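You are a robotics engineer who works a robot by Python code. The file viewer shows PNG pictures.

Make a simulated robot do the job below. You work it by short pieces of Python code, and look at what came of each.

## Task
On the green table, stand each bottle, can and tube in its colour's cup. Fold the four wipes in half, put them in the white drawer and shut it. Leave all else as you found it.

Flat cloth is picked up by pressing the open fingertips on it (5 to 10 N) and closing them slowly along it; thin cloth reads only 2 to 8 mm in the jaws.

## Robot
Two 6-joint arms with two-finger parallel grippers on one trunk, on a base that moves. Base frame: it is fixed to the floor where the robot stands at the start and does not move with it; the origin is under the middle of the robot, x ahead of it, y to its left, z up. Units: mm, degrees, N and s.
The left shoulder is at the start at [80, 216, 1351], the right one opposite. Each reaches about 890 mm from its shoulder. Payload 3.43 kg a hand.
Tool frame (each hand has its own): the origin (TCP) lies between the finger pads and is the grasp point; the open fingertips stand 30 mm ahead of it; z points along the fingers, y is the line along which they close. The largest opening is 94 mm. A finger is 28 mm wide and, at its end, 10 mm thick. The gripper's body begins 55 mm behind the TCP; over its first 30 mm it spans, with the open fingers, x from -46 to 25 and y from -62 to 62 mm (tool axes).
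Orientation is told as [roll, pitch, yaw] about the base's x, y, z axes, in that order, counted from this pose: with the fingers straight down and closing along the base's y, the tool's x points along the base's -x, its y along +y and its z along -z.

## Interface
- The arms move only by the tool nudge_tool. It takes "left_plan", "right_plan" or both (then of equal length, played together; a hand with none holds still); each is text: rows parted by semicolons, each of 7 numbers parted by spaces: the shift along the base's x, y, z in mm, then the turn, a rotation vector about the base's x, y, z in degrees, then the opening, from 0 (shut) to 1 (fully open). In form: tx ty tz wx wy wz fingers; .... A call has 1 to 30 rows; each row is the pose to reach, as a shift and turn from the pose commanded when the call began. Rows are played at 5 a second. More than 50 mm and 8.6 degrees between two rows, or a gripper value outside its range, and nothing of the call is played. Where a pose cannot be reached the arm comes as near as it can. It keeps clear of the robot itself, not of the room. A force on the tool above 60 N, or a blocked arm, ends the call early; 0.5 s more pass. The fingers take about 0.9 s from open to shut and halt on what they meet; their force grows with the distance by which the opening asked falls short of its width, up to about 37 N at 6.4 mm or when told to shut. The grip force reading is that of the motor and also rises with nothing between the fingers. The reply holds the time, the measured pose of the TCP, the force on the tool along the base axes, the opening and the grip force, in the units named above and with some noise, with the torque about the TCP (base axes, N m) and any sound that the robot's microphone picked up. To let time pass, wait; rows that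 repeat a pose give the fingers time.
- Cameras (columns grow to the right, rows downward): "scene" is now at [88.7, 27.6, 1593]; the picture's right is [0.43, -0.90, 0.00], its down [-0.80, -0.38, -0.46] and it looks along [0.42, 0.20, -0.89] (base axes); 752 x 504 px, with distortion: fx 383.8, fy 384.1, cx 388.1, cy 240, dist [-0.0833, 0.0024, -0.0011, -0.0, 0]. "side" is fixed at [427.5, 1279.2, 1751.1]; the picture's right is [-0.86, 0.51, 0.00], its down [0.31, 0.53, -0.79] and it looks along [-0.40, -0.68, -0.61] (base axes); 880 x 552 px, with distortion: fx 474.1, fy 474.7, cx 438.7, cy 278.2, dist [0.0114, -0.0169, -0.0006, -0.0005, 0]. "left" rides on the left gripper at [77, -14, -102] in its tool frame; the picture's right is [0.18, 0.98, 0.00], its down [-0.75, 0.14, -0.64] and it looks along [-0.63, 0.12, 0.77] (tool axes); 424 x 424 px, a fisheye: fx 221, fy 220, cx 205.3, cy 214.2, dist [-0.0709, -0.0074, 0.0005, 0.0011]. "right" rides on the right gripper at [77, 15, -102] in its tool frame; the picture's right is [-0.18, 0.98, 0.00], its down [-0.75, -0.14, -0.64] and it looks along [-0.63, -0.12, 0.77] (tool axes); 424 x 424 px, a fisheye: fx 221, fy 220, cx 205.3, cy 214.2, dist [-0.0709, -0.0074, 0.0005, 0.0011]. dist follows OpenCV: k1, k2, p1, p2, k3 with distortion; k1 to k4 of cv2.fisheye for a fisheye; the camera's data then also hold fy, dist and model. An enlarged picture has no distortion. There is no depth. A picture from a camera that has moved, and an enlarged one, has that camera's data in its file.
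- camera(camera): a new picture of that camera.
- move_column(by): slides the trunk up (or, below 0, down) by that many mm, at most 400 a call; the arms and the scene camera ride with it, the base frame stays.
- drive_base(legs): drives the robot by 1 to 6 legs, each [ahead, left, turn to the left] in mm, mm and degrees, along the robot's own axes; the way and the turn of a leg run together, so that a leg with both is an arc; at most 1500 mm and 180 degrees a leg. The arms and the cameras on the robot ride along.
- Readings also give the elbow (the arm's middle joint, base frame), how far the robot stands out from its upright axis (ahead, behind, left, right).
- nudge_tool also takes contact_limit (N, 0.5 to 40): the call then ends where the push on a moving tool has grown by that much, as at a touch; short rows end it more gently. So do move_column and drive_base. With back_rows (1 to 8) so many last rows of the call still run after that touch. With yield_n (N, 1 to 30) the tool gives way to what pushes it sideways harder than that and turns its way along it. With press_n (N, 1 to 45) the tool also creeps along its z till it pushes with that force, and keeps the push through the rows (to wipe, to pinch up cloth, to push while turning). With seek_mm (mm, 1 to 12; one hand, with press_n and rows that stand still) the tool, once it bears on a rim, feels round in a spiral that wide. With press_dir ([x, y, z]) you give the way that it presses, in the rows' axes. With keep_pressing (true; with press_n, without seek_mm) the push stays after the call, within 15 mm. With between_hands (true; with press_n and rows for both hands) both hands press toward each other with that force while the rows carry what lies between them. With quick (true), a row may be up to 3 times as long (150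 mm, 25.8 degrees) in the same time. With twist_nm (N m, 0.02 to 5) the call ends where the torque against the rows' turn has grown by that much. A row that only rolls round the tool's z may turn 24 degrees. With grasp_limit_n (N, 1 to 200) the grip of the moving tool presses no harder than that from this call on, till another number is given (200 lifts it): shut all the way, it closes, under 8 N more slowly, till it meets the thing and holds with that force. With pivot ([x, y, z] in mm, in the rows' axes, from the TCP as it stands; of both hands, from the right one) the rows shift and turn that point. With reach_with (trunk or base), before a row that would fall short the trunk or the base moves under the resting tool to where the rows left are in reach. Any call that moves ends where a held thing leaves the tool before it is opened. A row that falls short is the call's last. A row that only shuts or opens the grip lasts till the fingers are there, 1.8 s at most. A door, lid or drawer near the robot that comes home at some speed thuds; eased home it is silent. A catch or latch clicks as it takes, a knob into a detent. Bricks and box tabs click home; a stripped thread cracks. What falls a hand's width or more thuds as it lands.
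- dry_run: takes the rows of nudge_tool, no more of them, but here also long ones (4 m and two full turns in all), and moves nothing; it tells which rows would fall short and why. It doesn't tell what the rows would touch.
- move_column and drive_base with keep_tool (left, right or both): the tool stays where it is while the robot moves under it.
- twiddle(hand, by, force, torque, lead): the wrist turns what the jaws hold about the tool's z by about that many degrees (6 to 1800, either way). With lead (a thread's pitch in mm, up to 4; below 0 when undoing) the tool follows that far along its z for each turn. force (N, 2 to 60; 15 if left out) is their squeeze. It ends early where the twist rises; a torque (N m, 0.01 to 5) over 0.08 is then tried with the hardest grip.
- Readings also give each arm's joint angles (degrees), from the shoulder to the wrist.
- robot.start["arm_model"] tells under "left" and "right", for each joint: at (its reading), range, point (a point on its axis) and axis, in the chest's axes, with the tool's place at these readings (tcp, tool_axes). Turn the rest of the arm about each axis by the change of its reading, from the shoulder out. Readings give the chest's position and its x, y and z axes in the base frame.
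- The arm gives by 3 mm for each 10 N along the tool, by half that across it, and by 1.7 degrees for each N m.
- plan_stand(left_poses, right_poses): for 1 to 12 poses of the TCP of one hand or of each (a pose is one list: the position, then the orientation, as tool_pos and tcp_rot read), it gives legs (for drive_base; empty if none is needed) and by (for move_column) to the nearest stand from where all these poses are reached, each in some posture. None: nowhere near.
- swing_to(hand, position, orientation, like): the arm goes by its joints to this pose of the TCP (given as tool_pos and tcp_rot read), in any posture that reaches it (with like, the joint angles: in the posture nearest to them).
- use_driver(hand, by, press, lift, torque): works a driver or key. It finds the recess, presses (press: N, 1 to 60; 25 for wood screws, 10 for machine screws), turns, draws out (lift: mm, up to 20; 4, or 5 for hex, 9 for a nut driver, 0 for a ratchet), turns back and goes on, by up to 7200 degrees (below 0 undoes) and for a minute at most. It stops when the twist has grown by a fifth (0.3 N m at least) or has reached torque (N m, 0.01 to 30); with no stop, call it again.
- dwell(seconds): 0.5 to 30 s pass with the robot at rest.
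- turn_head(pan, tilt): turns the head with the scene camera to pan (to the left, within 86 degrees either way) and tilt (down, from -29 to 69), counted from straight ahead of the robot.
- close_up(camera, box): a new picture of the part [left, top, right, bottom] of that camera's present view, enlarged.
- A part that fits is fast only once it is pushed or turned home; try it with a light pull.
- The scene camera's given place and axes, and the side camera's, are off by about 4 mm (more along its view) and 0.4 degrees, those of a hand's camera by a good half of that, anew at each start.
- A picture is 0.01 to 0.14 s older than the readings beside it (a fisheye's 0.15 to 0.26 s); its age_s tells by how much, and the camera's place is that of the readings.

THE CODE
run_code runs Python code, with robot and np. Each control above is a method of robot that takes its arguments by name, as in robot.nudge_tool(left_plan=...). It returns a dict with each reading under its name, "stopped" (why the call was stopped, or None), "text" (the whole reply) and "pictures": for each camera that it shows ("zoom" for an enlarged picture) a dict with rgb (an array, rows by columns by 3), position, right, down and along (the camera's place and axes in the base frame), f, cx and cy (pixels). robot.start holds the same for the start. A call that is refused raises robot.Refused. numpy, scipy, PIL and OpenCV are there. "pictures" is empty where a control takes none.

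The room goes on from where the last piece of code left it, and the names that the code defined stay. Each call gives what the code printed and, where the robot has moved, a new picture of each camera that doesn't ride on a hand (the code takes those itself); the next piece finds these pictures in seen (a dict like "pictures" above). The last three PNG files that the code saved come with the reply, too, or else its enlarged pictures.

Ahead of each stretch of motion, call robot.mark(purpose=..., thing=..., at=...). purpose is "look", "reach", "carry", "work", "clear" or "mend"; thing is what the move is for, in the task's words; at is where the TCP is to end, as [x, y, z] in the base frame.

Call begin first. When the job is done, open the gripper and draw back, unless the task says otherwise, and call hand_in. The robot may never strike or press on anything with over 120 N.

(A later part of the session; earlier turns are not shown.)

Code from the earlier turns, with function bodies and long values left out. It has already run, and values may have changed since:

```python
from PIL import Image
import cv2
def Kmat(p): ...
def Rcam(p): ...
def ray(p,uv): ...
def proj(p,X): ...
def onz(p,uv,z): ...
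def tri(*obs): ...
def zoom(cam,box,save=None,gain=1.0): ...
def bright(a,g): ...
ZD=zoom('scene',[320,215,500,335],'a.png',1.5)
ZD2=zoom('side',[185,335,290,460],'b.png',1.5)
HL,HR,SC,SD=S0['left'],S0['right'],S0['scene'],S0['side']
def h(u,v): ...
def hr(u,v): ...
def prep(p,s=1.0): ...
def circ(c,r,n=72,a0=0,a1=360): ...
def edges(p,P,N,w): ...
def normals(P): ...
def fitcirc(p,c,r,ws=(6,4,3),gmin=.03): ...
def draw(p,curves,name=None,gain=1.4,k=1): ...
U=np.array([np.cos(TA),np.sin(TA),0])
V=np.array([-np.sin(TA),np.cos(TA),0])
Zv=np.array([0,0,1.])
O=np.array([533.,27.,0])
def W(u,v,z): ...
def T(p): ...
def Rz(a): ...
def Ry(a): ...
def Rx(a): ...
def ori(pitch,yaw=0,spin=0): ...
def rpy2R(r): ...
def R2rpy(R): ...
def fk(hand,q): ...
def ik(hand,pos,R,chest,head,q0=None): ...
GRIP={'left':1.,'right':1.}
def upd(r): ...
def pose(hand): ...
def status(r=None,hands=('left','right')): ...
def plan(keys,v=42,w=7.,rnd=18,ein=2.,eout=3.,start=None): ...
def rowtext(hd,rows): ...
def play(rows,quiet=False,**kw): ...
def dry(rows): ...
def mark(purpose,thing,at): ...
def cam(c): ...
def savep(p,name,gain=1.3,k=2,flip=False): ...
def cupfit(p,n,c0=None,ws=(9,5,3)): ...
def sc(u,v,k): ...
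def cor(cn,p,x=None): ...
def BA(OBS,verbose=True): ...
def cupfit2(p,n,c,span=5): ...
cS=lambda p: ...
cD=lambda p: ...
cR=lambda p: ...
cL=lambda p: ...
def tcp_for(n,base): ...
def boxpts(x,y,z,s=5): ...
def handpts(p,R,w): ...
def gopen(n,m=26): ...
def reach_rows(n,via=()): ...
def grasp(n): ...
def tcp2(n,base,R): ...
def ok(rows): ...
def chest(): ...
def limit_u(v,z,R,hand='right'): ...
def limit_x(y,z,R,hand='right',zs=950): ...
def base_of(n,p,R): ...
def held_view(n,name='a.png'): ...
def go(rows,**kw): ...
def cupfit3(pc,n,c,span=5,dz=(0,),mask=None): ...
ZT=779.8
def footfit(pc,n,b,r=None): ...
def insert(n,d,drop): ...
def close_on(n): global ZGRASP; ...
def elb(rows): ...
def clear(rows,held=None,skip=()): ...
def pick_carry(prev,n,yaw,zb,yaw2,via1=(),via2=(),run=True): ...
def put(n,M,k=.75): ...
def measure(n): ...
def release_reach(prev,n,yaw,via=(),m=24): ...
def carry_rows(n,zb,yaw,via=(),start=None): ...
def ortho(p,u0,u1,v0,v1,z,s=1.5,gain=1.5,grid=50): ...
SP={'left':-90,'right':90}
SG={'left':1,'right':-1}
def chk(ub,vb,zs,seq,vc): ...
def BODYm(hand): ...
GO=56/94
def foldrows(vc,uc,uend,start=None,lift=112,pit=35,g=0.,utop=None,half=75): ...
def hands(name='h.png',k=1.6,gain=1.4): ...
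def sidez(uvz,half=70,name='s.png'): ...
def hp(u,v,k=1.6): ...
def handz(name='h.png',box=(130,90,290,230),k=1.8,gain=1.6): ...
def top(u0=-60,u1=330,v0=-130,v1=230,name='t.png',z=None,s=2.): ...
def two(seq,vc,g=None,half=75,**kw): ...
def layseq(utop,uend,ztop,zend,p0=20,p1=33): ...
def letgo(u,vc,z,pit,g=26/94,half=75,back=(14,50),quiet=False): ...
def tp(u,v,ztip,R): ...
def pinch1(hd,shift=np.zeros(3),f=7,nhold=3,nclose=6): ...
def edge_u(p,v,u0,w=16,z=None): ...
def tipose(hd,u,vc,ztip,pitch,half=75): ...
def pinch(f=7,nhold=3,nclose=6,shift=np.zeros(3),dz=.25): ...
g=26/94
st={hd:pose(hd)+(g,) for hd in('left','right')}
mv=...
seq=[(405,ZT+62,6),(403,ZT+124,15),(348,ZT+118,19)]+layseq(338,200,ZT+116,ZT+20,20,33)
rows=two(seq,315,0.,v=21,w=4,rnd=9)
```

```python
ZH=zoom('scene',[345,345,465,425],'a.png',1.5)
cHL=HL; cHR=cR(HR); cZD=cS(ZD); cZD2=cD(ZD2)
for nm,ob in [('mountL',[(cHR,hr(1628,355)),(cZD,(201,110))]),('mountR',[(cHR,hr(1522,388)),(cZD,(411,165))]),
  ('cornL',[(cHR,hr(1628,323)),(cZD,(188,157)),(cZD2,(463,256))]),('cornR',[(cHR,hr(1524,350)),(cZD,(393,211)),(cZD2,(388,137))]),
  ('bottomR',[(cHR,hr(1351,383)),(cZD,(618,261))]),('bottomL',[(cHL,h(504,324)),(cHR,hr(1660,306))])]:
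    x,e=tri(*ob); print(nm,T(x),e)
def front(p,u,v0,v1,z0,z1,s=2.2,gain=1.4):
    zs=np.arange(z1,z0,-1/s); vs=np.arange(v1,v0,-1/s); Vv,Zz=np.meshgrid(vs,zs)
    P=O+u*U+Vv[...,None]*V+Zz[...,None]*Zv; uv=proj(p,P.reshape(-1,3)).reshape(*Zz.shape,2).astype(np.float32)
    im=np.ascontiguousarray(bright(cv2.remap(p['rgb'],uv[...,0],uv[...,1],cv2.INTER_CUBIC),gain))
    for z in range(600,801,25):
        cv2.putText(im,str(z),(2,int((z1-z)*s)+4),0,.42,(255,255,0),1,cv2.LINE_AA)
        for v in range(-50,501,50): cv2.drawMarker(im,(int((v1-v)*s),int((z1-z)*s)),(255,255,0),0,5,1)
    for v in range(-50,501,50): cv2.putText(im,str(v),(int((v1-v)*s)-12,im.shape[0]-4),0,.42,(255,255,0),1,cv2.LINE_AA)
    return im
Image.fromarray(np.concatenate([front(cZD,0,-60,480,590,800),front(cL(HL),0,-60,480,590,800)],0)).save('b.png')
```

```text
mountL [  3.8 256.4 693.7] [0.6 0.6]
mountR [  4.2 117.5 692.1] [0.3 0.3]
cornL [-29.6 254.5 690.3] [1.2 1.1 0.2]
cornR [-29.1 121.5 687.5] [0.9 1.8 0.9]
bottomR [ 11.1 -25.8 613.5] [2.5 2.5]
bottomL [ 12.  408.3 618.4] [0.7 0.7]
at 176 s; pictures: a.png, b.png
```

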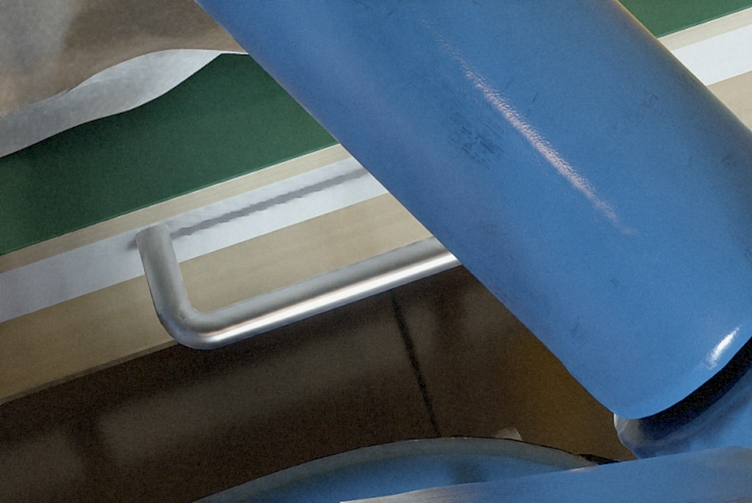

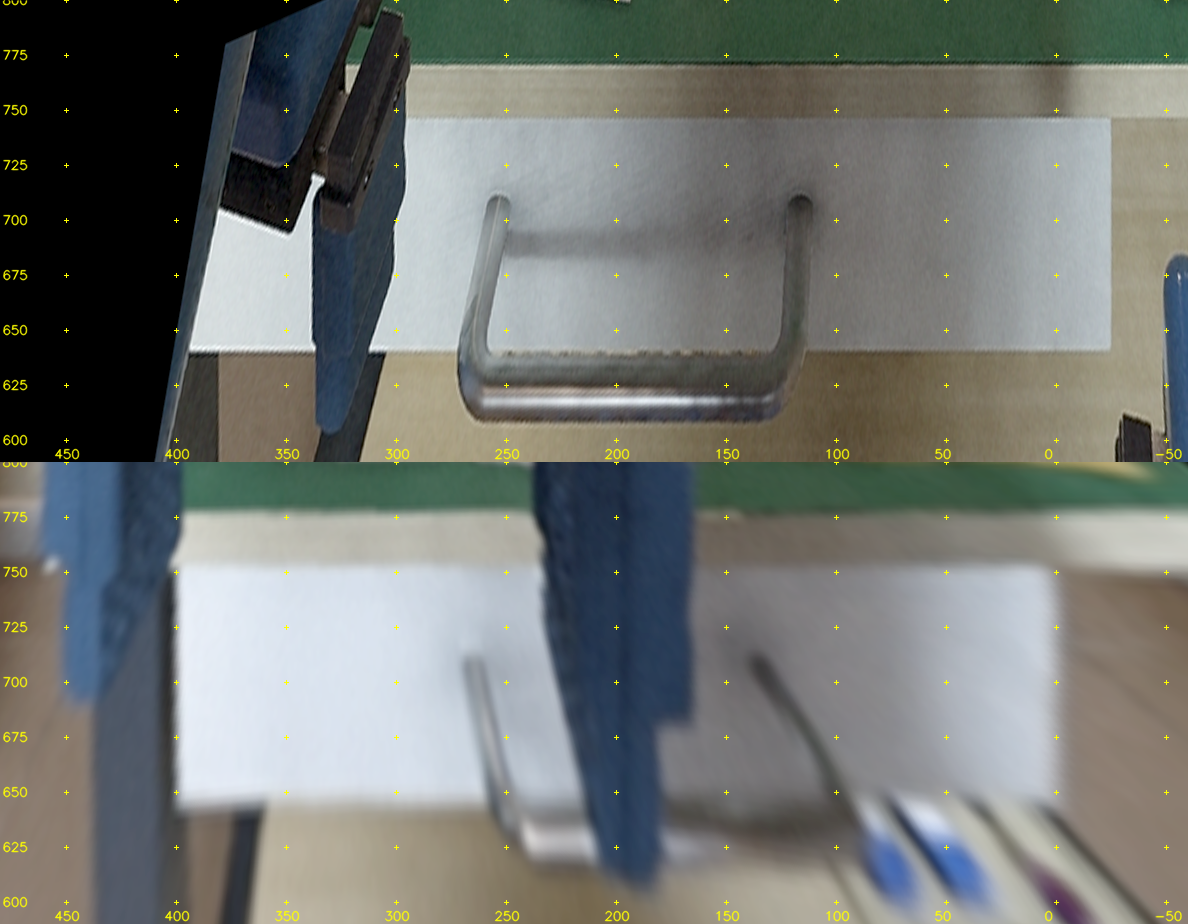

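```python
print(*[T(x) if i==0 else x for i,x in enumerate(tri((cS(ZH),(186,326)),(cZD,(188,157)),(cZD2,(463,256))))])
print('mount',*[T(x) if i==0 else x for i,x in enumerate(tri((cS(ZH),(154,236)),(cZD,(201,110))))])
print('bar',T(onz(cS(ZH),(330,288),690)),T(onz(cZD,(290,188),690)),T(onz(cZD2,(428,195),690)))
ch,hd_=chest(); Rc=Rz(hd_)
def CP(x,y,z): return np.r_[(ch+Rc@[x,y,0])[:2],z]
def lim(hand,y,z,R):
    oth='left' if hand=='right' else 'right'; po=(CP(520,SG[oth]*260,900),ori(25,0,SP[oth]),.5)
    lo,hi=60.,420.; why=''
    for i in range(7):
        m=(lo+hi)/2; Rm=ori(25,0,SP[hand])
        rows={hand:[(CP(480,SG[hand]*100,860),Rm,.3),(CP(430,y,z),R,.3),(CP(m,y,z),R,.3)],oth:[po]*3}
        g,t=ok(rows)
        if g: hi=m
        else: lo=m; why=t
    return '%d%s'%(hi,'b' if 'body' in why else 'l')
for pit in(0,12,25):
    print(pit,'right',[(y,lim('right',y,700,ori(pit,0,90))) for y in(40,-10,-60,-110,-160,-216)])
    print(pit,'left',[(y,lim('left',y,700,ori(pit,0,-90))) for y in(-10,60,110,160)])
```

```text
[-28.2 254.7 691.1] [1.8 0.6 1.3]
mount [  5.4 256.8 691.3] [0.2 0.2]
bar [-29.6 203.8 690. ] [-31.1 186.6 690. ] [-31.2 191.1 690. ]
0 right [(40, '211b'), (-10, '186b'), (-60, '158b'), (-110, '141b'), (-160, '62l'), (-216, '62l')]
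0 left [(-10, '197b'), (60, '161b'), (110, '141b'), (160, '62l')]
12 right [(40, '254b'), (-10, '228b'), (-60, '200b'), (-110, '175b'), (-160, '102l'), (-216, '62l')]
12 left [(-10, '240b'), (60, '203b'), (110, '178b'), (160, '105l')]
25 right [(40, '299b'), (-10, '270b'), (-60, '245b'), (-110, '220b'), (-160, '147l'), (-216, '76l')]
25 left [(-10, '285b'), (60, '248b'), (110, '220b'), (160, '150l')]
at 176 s; pictures: scene, side
```

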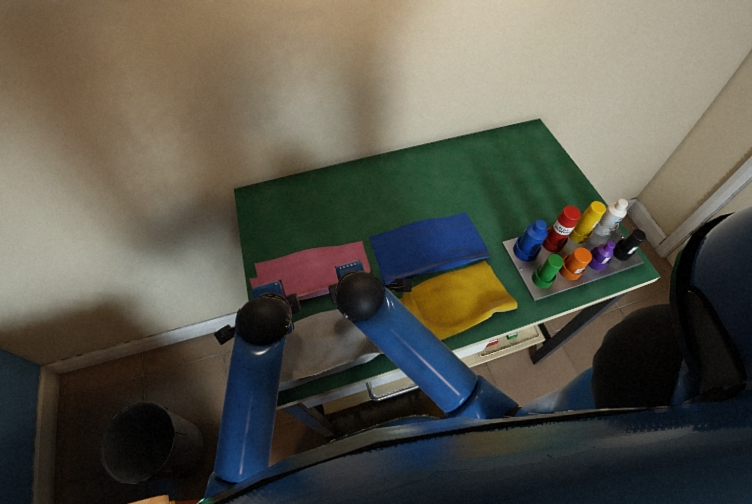

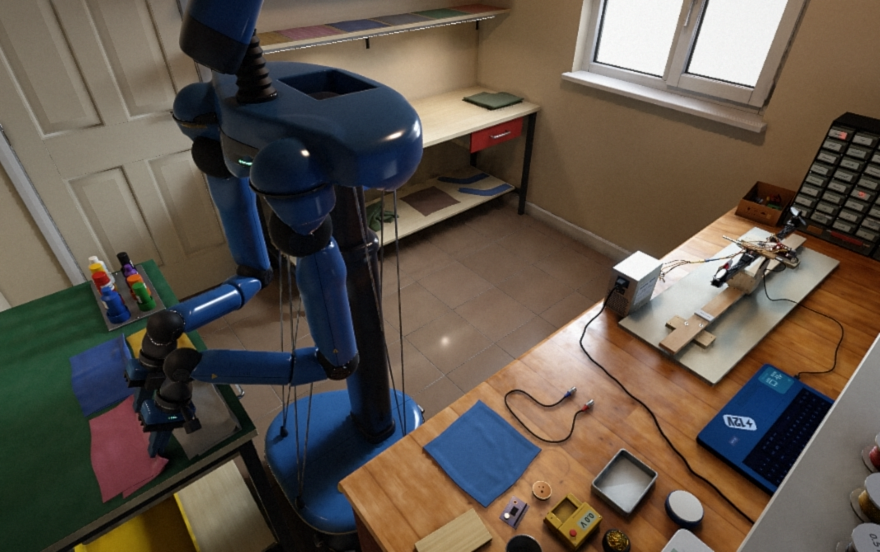

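```python
g=26/94; st={hd:pose(hd)+(g,) for hd in('left','right')}
mv=two([(192,ZT+50,31,g),(186,ZT+72,28,28/94)],315,v=22,ein=1.5,eout=1.5,start=st)
mark('clear','pink wipe',mv['right'][-1][0]); r=go({hd:[st[hd]]+mv[hd] for hd in st})
mark('reach','white drawer',W(-38,145,700))
r=upd(robot.drive_base(legs=[[-177,-113,0]])); status(r); print(r['robot x, y, heading'])
TA_=top(-20,380,-130,480,s=1.8); hands()
```

```text
t 178.0 stopped: None chest [-270.4  292.4 1285.8]
  left uvz [173.4 390.1 878.7] rot [28.5, 0.1, -80.8] F [-1.1, 0.7, -1.0] w 26.4 gf 0.0 q [-23.9, -5.5, 0.0, 127.6, -11.3, -95.6, -69.9]
  right uvz [171.5 239.7 878.3] rot [-28.0, 0.1, 99.3] F [0.8, 1.6, -1.9] w 29.3 gf 0.2 q [-31.6, -2.2, 0.0, 124.2, -14.4, -97.4, -63.5]
t 180.0 stopped: None chest [-445.4  179.6 1285.7]
  left uvz [ -2.9 277.5 877.4] rot [28.4, 0.0, -80.7] F [-0.5, 1.1, -0.3] w 26.4 gf 0.1 q [-23.9, -5.6, 0.0, 127.6, -11.3, -95.6, -69.8]
  right uvz [ -4.2 127.1 877.5] rot [-27.9, 0.1, 99.4] F [-0.5, 2.0, -1.5] w 29.3 gf 0.0 q [-31.6, -2.2, 0.0, 124.2, -14.4, -97.4, -63.5]
[65.3, 128.1, 9.5]
at 180 s; pictures: scene, side, t.png, h.png
```

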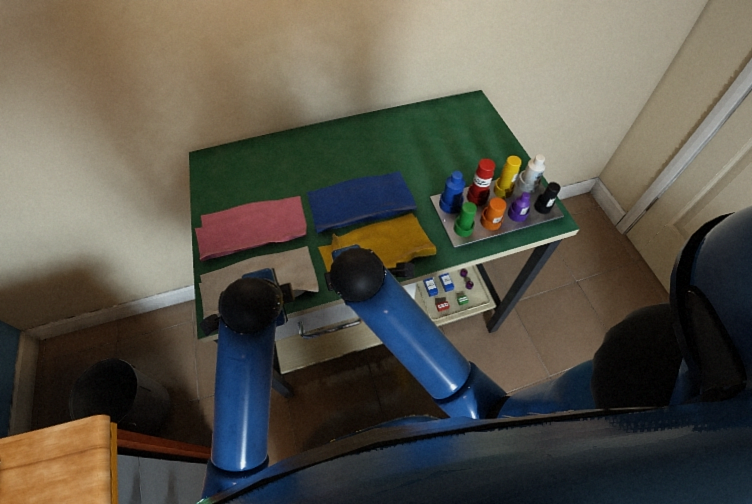

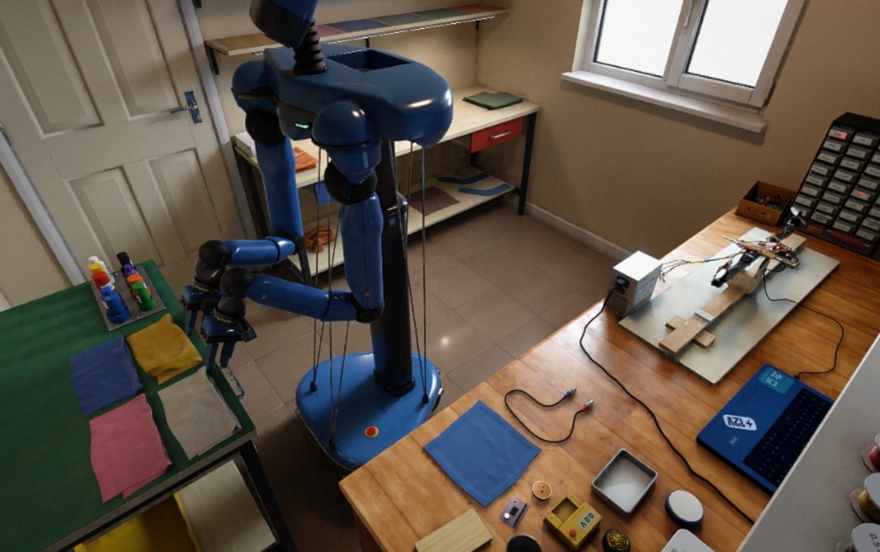

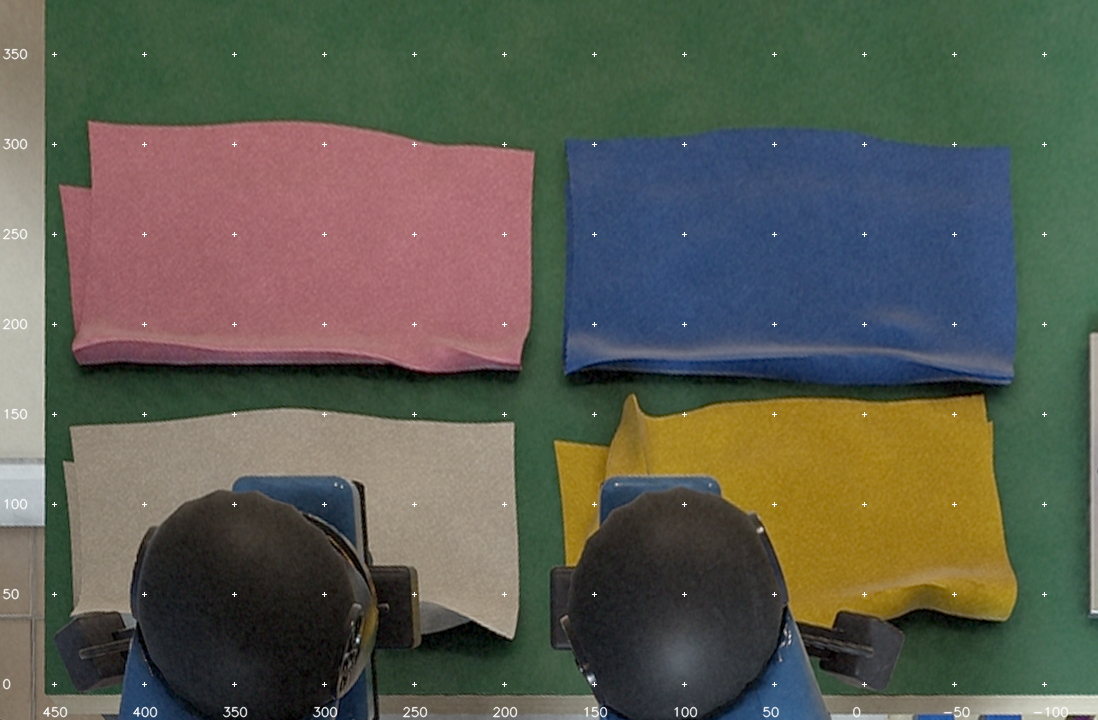

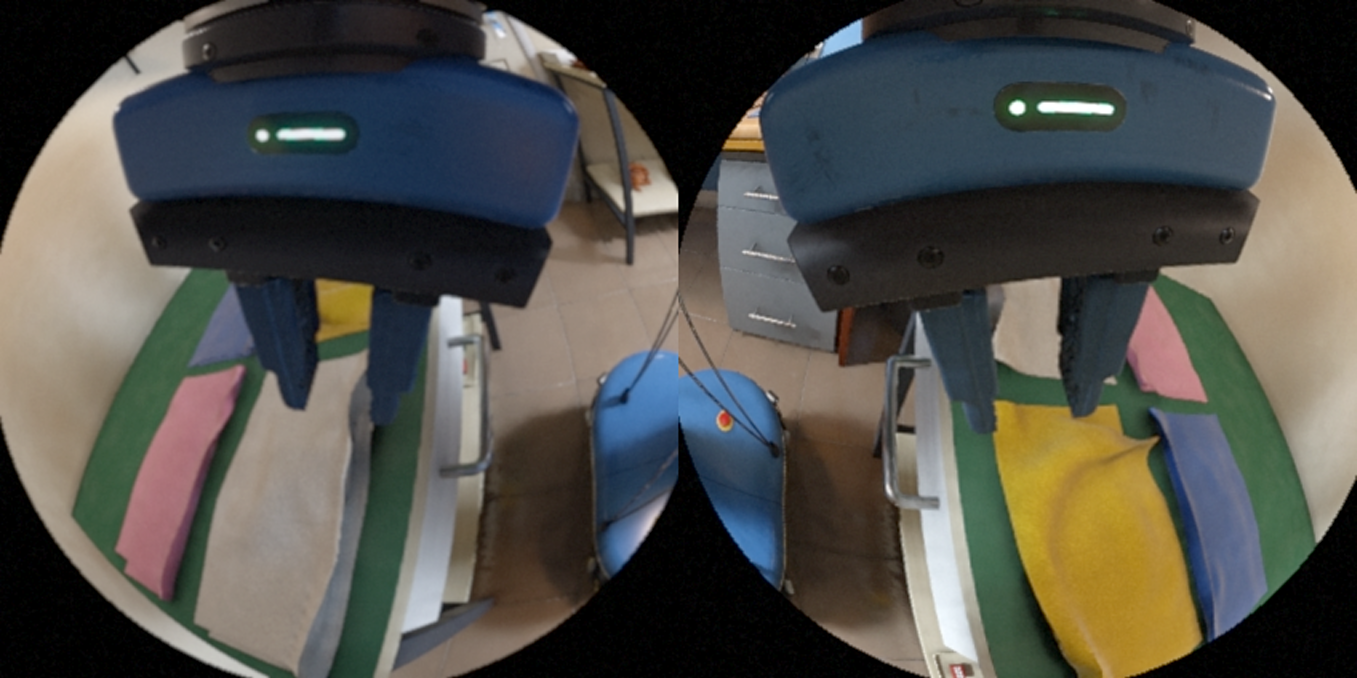

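```python
BAR=np.array([-30.5,150,690.5])
def hpose(u,pit,s=12,v=150):
    R=ori(pit,0,90); return W(u,v,BAR[2])-s*R[:,2],R
pg,Rg=hpose(BAR[0],35); gh=29/94
keys={'right':[(W(-75,142,822),ori(33,0,90),gh),(pg-62*Rg[:,2],Rg,gh),(pg-36*Rg[:,2],Rg,gh)],
      'left':[tipose('left',25,280,ZT+66,22)+(.38,),tipose('left',32,305,ZT+55,15)+(.48,),tipose('left',34,315,ZT+50,13)+(.5,)]}
rows=plan(keys,v=36); r=go(rows)
H=zoom('right',(130,90,290,250)); draw(cR(H),[[W(BAR[0],v,BAR[2]) for v in range(120,260,10)]],'a.png',k=2); _=sidez((-40,150,720),45)
```

```text
t 181.8 stopped: None chest [-447.8  177.9 1285.8]
  right uvz [-60.1 148.4 730.4] rot [-35.0, -0.3, 99.0] F [-0.1, 0.5, -1.8] w 29.3 gf 0.2 q [-44.3, -14.1, 0.0, 106.0, -25.6, -67.3, -40.5]
  left uvz [ 26.5 388.7 859.8] rot [13.2, 0.1, -80.7] F [-0.6, -0.1, -0.6] w 45.4 gf 0.0 q [-0.9, 3.2, 0.0, 118.1, -0.4, -108.1, -89.2]
at 182 s; pictures: scene, side, a.png, s.png
```

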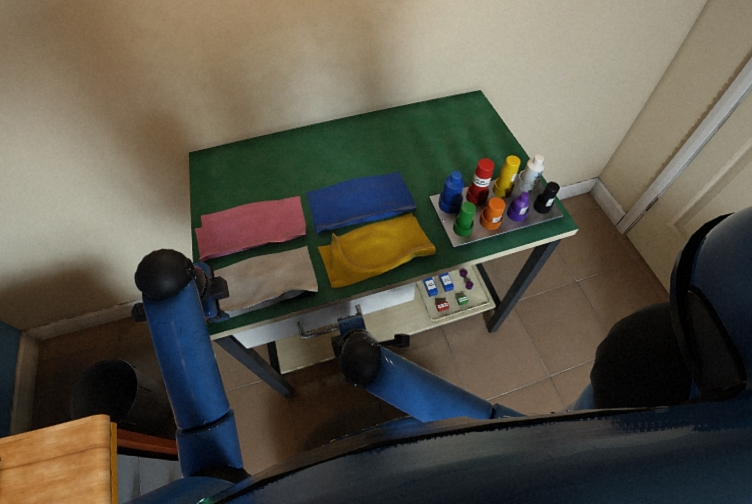

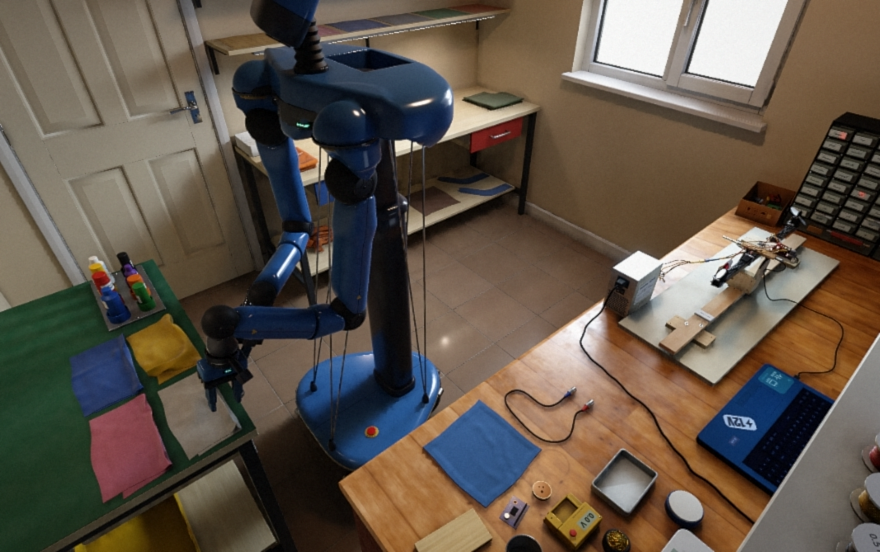

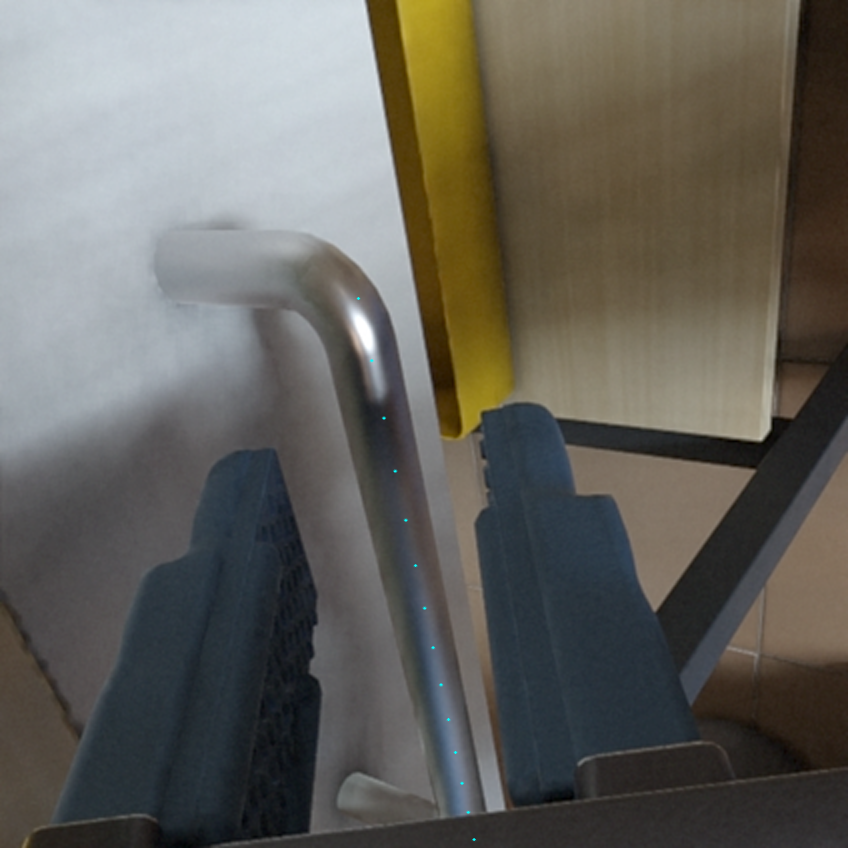

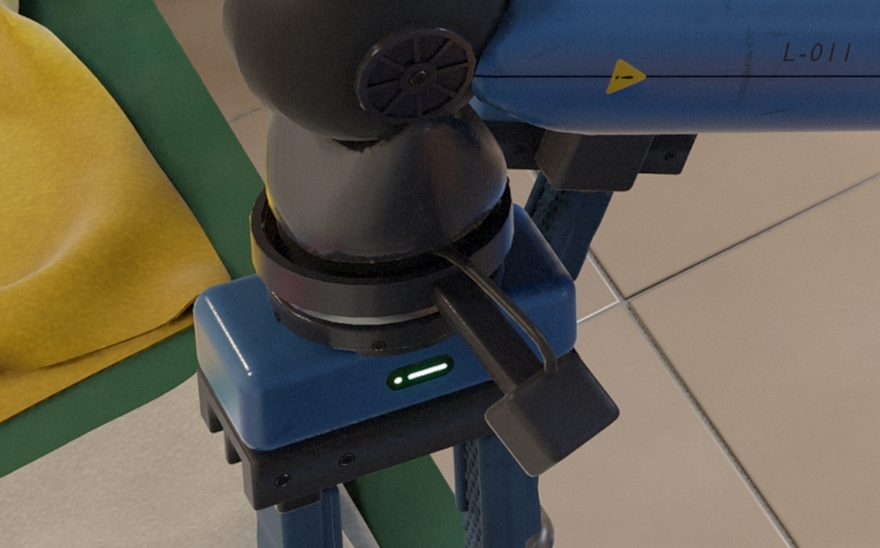

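```python
def pullrows(u0,u1,p0,p1,g,v=24,start=None,ein=2,eout=3,vv=150):
    us=np.linspace(u0,u1,7)[1:]; ps=np.linspace(p0,p1,7)[1:]
    return plan({'right':[hpose(u,p,v=vv)+(g,) for u,p in zip(us,ps)]},v=v,rnd=0,ein=ein,eout=eout,start=start)
for D in(236,242,248):
    t=pullrows(-50,BAR[0]-D,35,-1,.1,v=60,start={'right':hpose(-50,35)+(.1,)}); print(D,ok(t)[1][:120])
rows=plan({'right':[(pg,Rg,gh)]},v=14,ein=1,eout=1)
mark('reach','white drawer',pg); r=go(rows,contact_limit=8); assert not r['stopped']
p,R=pose('right'); gg=8/94; r=play({'right':[(p,R,gg)]*2})
mark('work','white drawer',hpose(-268,0)[0])
p,R=pose('right'); r=play({'right':[(p-U*d,R,gg) for d in(4,9,14,20)]},contact_limit=25)
print(r['right_moment'])
```

```text
236 every row is in reach
242 every row is in reach
248 right hand would fall short: row 7, 8 (row 7: the arm would meet the robot's body; short by 5.0 mm and 1.0 degrees; no c
t 183.7 stopped: None chest [-447.8  177.9 1285.8]
  right uvz [-36.6 150.  700.2] rot [-35.1, 0.1, 99.3] F [-0.7, 0.9, -1.8] w 29.3 gf 0.1 q [-41.4, -10.6, 0.0, 97.4, -25.7, -61.6, -41.4]
t 184.7 stopped: None chest [-448.2  178.2 1285.8]
  right uvz [-36.8 150.7 701.3] rot [-35.3, 0.2, 99.5] F [-0.3, 2.2, 1.2] w 11.8 gf 22.7 q [-41.5, -10.7, 0.0, 97.6, -25.8, -61.5, -41.5]
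t 186.0 stopped: None chest [-448.1  177.7 1285.8]
  right uvz [-56.  150.8 701.3] rot [-35.5, 0.3, 99.5] F [2.5, 3.3, 0.1] w 11.8 gf 22.8 q [-44.4, -12.9, 0.0, 99.5, -27.3, -62.4, -38.4]
[-0.11, -0.2, -0.13]
at 186 s; pictures: scene, side
```

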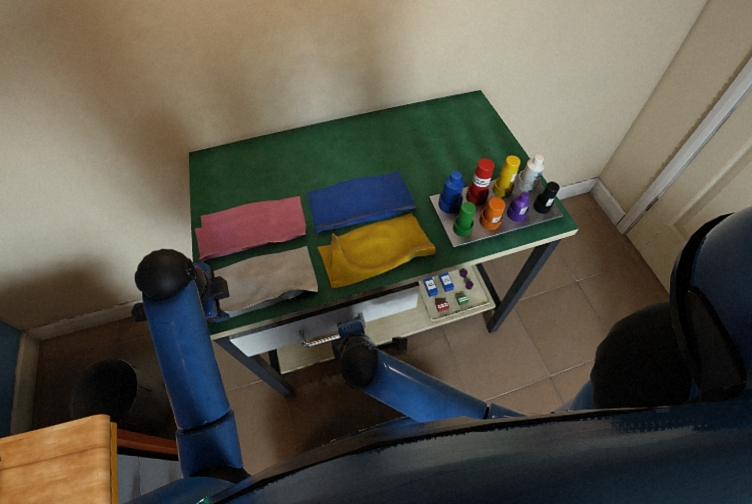

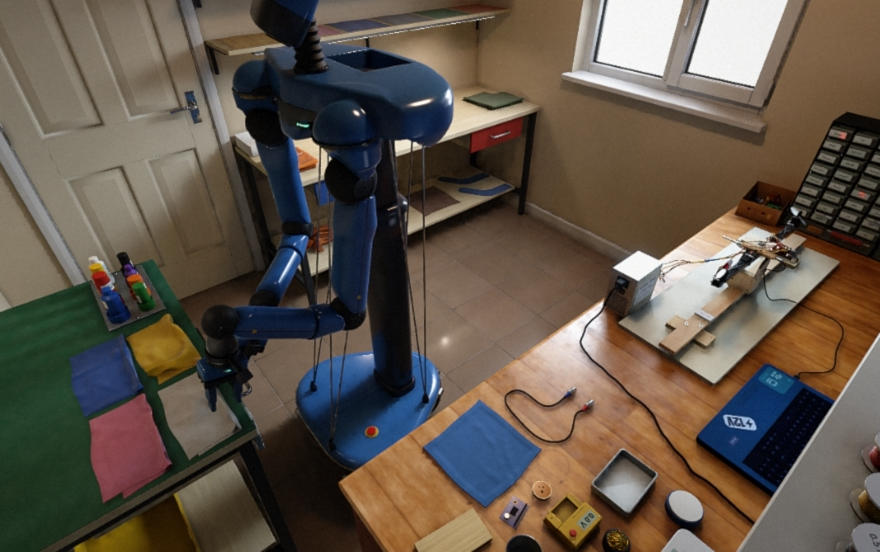

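```python
gl=14/94
def hp2(u):
    t=np.clip((-50-u)/(220.),0,1); return hpose(u,35*(1-t),s=12+7*min(1,t*1.3),v=150.5)
def slide(u0,u1,g,v=26,ein=2,eout=2.5,start=None):
    return plan({'right':[hp2(u)+(g,) for u in np.linspace(u0,u1,9)[1:]]},v=v,rnd=0,ein=ein,eout=eout,start=start)
p,R=pose('right'); rows=slide(-50,-232,gl,start={'right':(p,R,gl)})
r=go(rows); assert not r['stopped']
if abs(r['right_ft_force'][0])<12:
    r=go(slide(-232,-272,gl,v=12,ein=1,eout=1),contact_limit=12)
ZDr=zoom('scene',[210,270,500,450],'a.png',1.5); _=sidez((-130,190,700),75)
```

```text
t 188.3 stopped: None chest [-447.6  177.9 1285.8]
  right uvz [-234.3  150.1  708.6] rot [-5.7, -0.1, 99.4] F [3.1, 1.8, -0.1] w 14.6 gf 1.9 q [-58.9, -21.7, 0.0, 114.3, -4.8, -89.6, -31.3]
Traceback (most recent call last):
  File "code71", line 10, in <module>
    r=go(slide(-232,-272,gl,v=12,ein=1,eout=1),contact_limit=12)
  File "code22", line 19, in go
    g,t=ok(rows); assert g,t
                         ^
AssertionError: right hand would fall short: row 5 (row 5: the arm would meet the robot's body; short by 5.0 mm and 1.0 degrees; no clear posture reaches the last pose from here; it does with the base 0.0 mm ahead and 100.0 to the left; it does with the tool turned by [-12.0, 9.0, 0.0] degrees about the base axes; with reach_with the robot looks for a place from which the rows are in reach)
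at 188 s; pictures: scene, side
```

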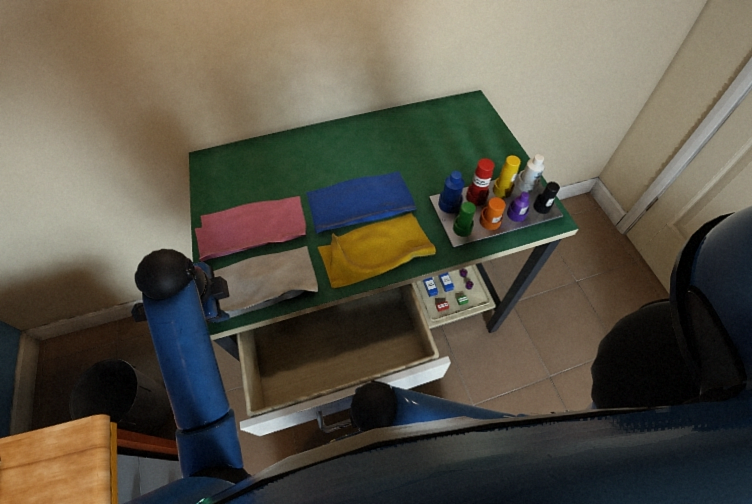

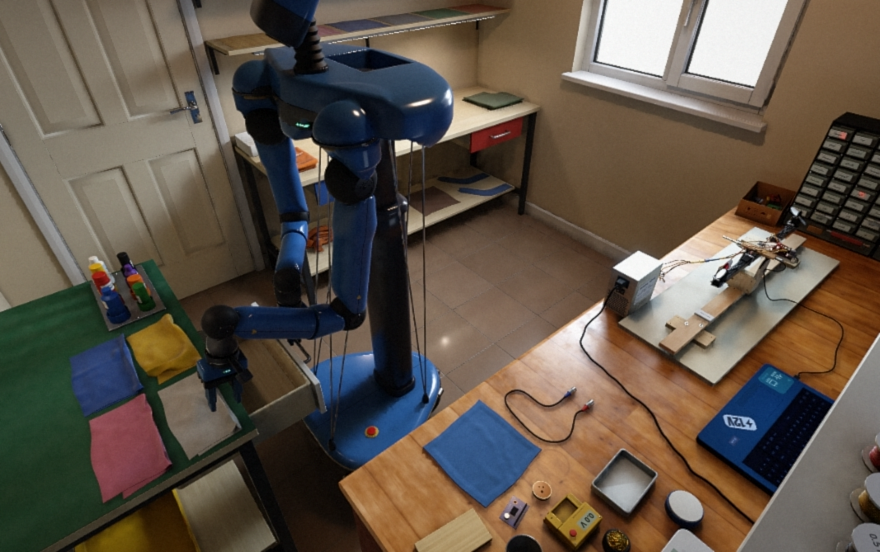

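```python
ZDr=zoom('scene',[210,260,480,445],'a.png',1.6); ZDs=sidez((-110,190,700),75,'b.png'); HRd=cam('right'); savep(HRd,'c.png',flip=True)
```

```text
at 188 s; pictures: a.png, b.png, c.png
```

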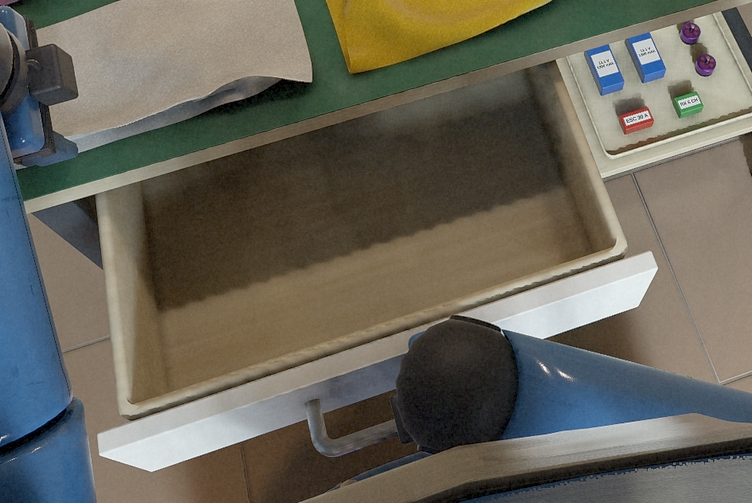

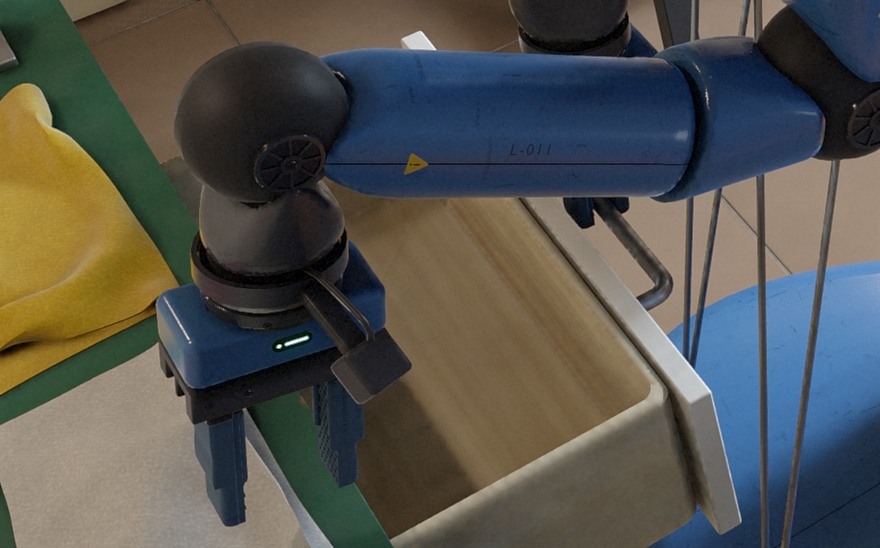

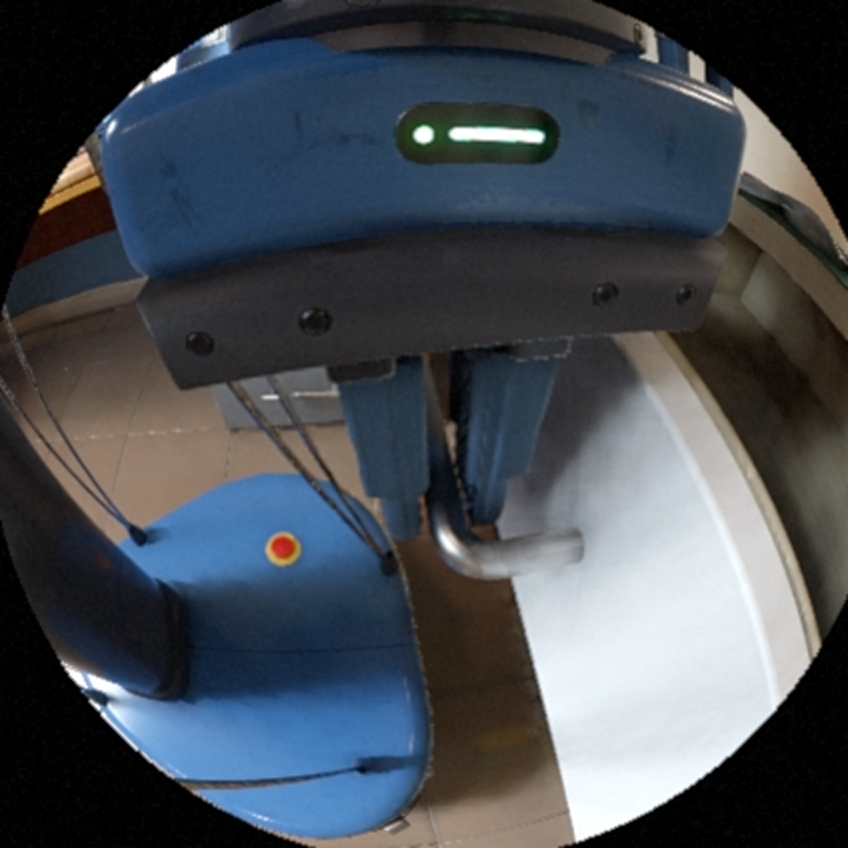

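```python
a,b=cS(ZDr),cD(ZDs)
for nm,p1,p2 in[('panel top inner L',(97,433),(690,404)),('panel top outer L',(99,454),(711,391)),('panel bottom outer L',(152,471),(742,520)),('panel top outer R',(658,267),(421,32)),('panel top inner R',(651,251),(402,39)),('tub rim outer corner L',(122,416),(667,397)),('tub rim inner corner',(132,403),(653,393))]:
    x,e=tri((a,p1),(b,p2)); print(nm,T(x),e)
print('rim R',T(onz(a,(626,250),735)),T(onz(a,(612,243),735)))
for z in(625,630,635,640): print(z,'floor corners',T(onz(a,(168,385),z)),T(onz(a,(590,246),z)),T(onz(a,(145,200),z)),T(onz(a,(535,80),z)))
def hp3(u,lean):
    t=np.clip((-50-u)/(220.),0,1); R=Rz(9.25)@Rx(lean)@Rz(-9.25)@ori(35*(1-t),0,90); return W(u,150.5,BAR[2])-19*R[:,2],R
for lean in(0,8,14):
    for ue in(-266,-276,-286):
        print(lean,ue,ok({'right':[hp3(-232+(ue+232)*t,lean*t)+(gl,) for t in(.25,.5,.75,1)]})[1][:100],hp3(ue,lean)[1][:,2])
```

```text
panel top inner L [-181.6  401.9  746.9] [0.9 0.9]
panel top outer L [-195.8  401.6  747.6] [0.9 0.9]
panel bottom outer L [-196.8  400.9  622.2] [1. 1.]
panel top outer R [-195.7  -26.5  746.3] [0.9 0.9]
panel top inner R [-182.2  -26.1  747.3] [0.4 0.4]
tub rim outer corner L [-174.8  384.8  742.7] [0.9 0.9]
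tub rim inner corner [-169.   376.9  743.3] [1.6 1.6]
rim R [-172.4  -10.5  735. ] [-163.8   -1.9  735. ]
625 floor corners [-135.2  378.6  625. ] [-134.4   -3.6  625. ] [ 32.3 377.2 625. ] [ 37.   -9.6 625. ]
630 floor corners [-136.4  377.3  630. ] [-135.6   -2.7  630. ] [ 30.2 376.  630. ] [ 34.9  -8.7 630. ]
635 floor corners [-137.6  376.1  635. ] [-136.8   -1.8  635. ] [ 28.1 374.8 635. ] [ 32.8  -7.8 635. ]
640 floor corners [-138.8  374.9  640. ] [-138.   -1.  640.] [ 26.  373.6 640. ] [ 30.6  -6.9 640. ]
0 -266 every row is in reach [ 0.  0. -1.]
0 -276 right hand would fall short: row 4 (row 4: the arm would meet the robot's body; short by 11.0 mm and [ 0.  0. -1.]
0 -286 right hand would fall short: row 3, 4 (row 3: the arm would meet the robot's body; short by 7.0 mm a [ 0.  0. -1.]
8 -266 every row is in reach [-0.   0.1 -1. ]
8 -276 every row is in reach [-0.   0.1 -1. ]
8 -286 every row is in reach [-0.   0.1 -1. ]
14 -266 every row is in reach [-0.   0.2 -1. ]
14 -276 every row is in reach [-0.   0.2 -1. ]
14 -286 every row is in reach [-0.   0.2 -1. ]
at 188 s; pictures: scene, side
```

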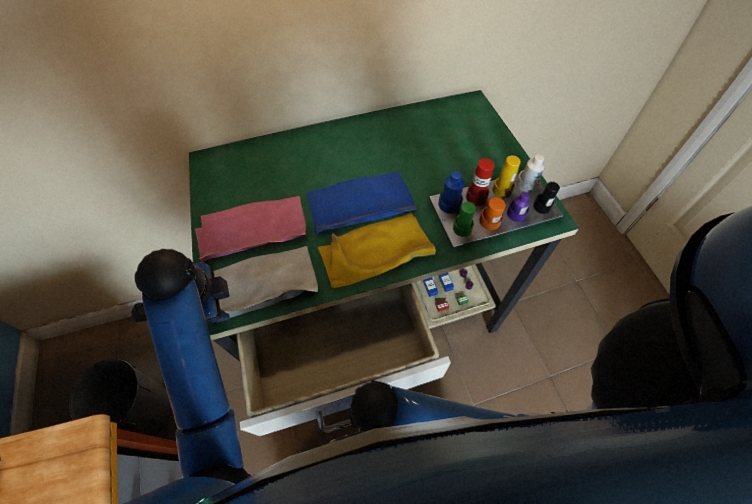

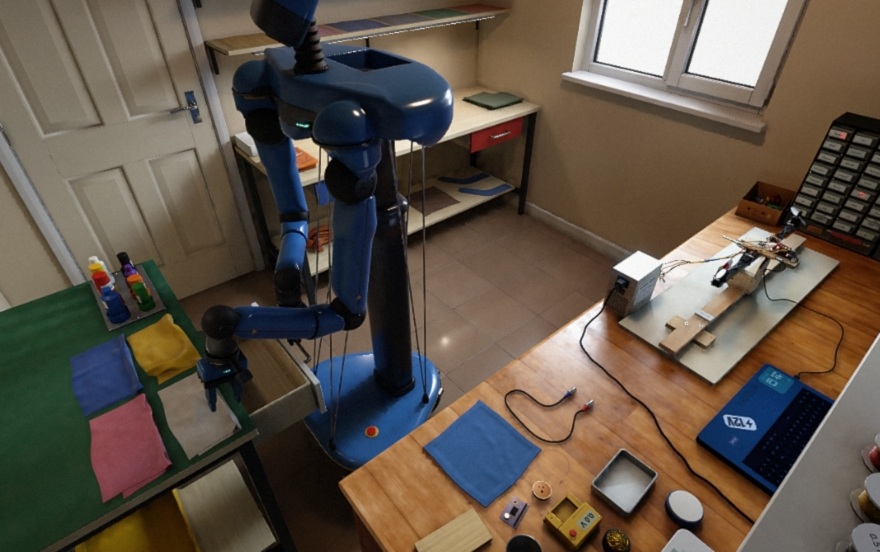

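```python
rows={'right':[hp3(-232-52*t,8*min(1,t*1.2))+(gl,) for t in(.15,.35,.55,.75,.9,1)]}
mark('work','white drawer',rows['right'][-1][0]); r=go(rows,contact_limit=12)
TW=top(-30,200,170,470,s=3); savep(zoom('left',(100,60,320,230)),'a.png',flip=True,gain=1.3)
```

```text
t 190.8 stopped: None chest [-447.8  177.8 1285.8]
  right uvz [-284.7  147.7  709.5] rot [-0.2, -8.0, 99.0] F [1.8, 0.8, -0.8] w 14.4 gf 1.3 q [-62.3, -28.5, 0.0, 118.5, 3.5, -82.8, -27.7]
at 191 s; pictures: scene, side, t.png, a.png
```

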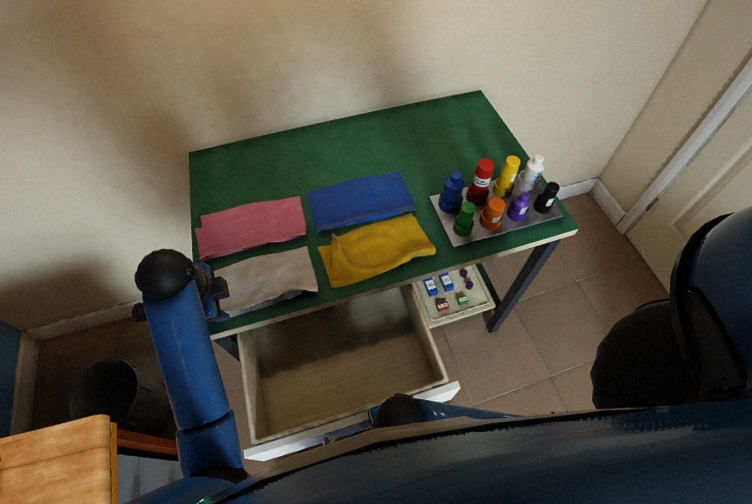

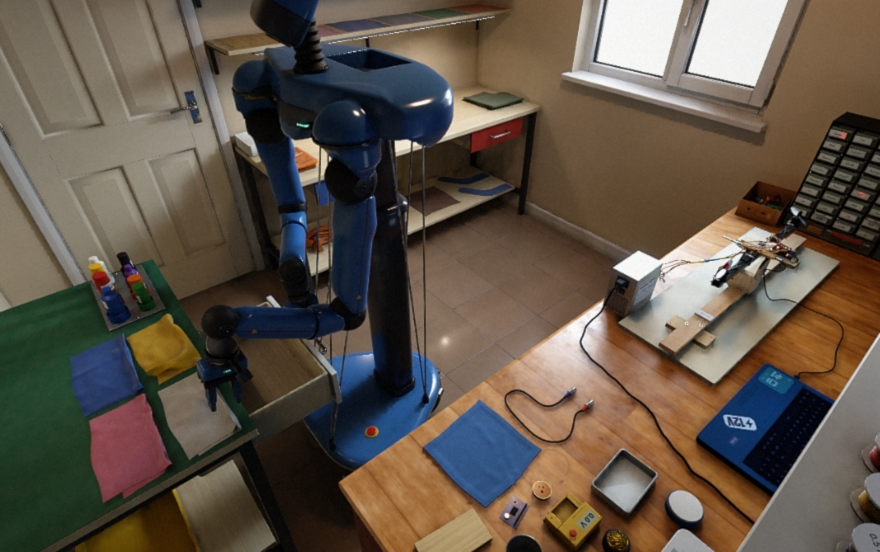

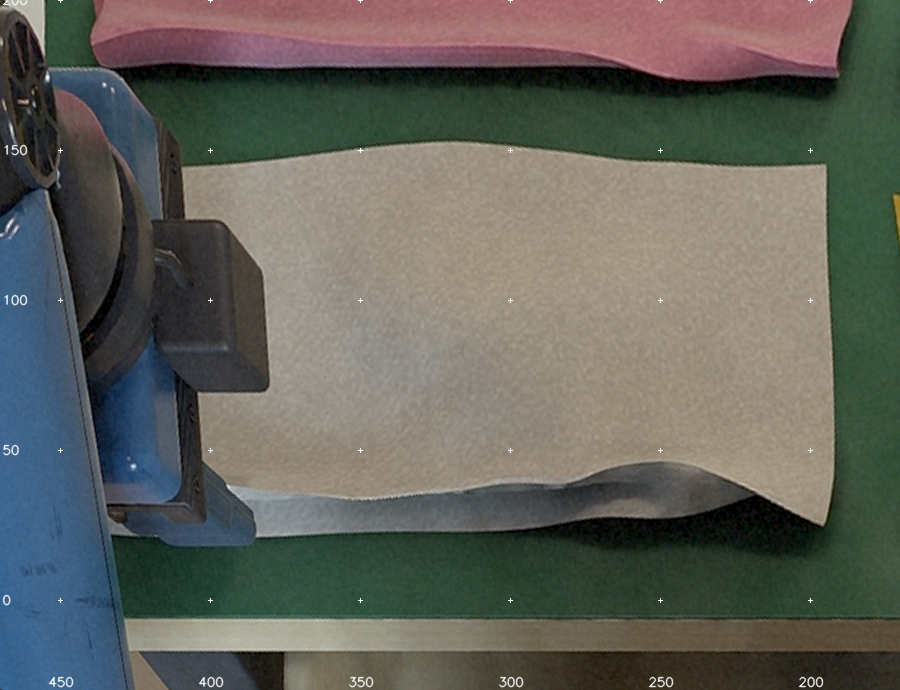

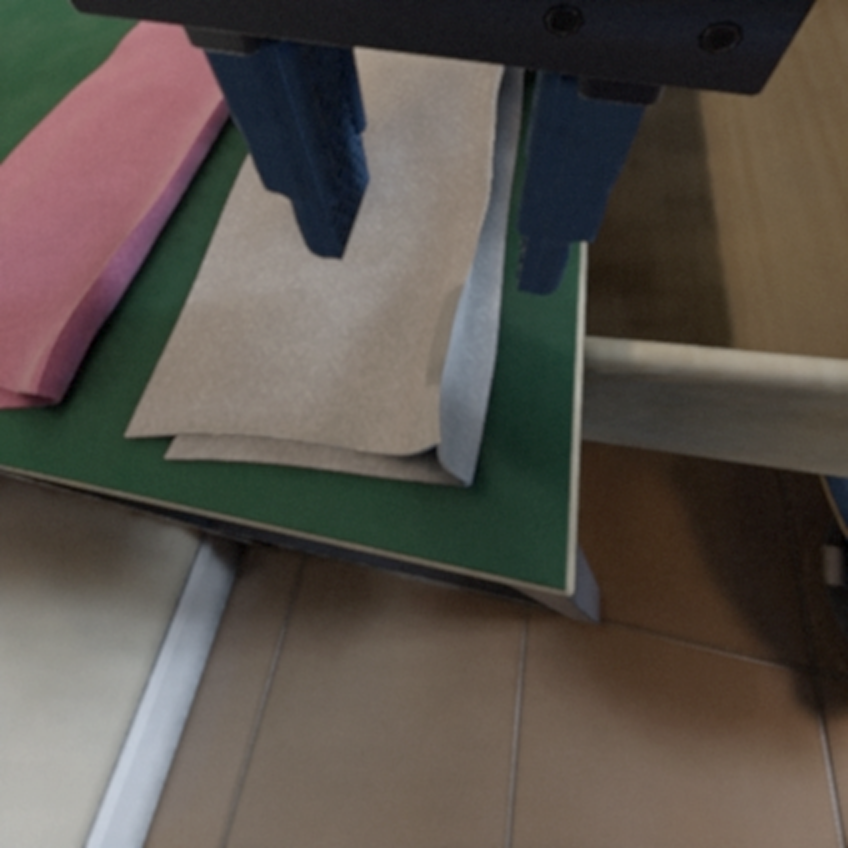

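```python
DU={'left':-1.5,'right':1.5}; GC=38/94
p,R=pose('right'); g1=26/94
keys={'right':[(p-88*R[:,2],R,g1),(W(-190,185,850),ori(8,0,90),.34),tipose('right',10,315,ZT+45,7)+(GC,),tipose('right',33,315,ZT+10,3)+(GC,)],
      'left':[tipose('left',34,315,ZT+49,12)+(.47,),tipose('left',33,315,ZT+46,10)+(.43,),tipose('left',32,315,ZT+38,6)+(GC,),tipose('left',33,315,ZT+10,3)+(GC,)]}
rows=plan(keys,v=38,start={'right':(p,R,g1),'left':pose('left')+(GRIP['left'],)},rnd=16,eout=3.5); print(len(rows['left']),ok(rows))
mark('clear','white drawer',p-88*R[:,2]); play({'right':[(p,R,g1)]},quiet=True)
mark('reach','white wipe',rows['right'][-1][0]); r=go(rows)
handz(gain=1.3); _=sidez((35,400,790),40)
```

```text
15 (False, 'right hand would fall short: row 7 (row 7: joint 5 at its end (1 is at the shoulder); short by 9.0 mm and 1.0 degrees; another posture of the arm reaches the last pose; with reach_with the robot looks for a place from which the rows are in reach)')
Traceback (most recent call last):
  File "code75", line 8, in <module>
    mark('reach','white wipe',rows['right'][-1][0]); r=go(rows)
                                                       ~~^^^^^^
  File "code22", line 19, in go
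    g,t=ok(rows); assert g,t
                         ^
AssertionError: right hand would fall short: row 7, 8 (row 7: joint 5 at its end (1 is at the shoulder); short by 9.0 mm and 1.0 degrees; another posture of the arm reaches the last pose; with reach_with the robot looks for a place from which the rows are in reach)
at 192 s; pictures: scene, side
```

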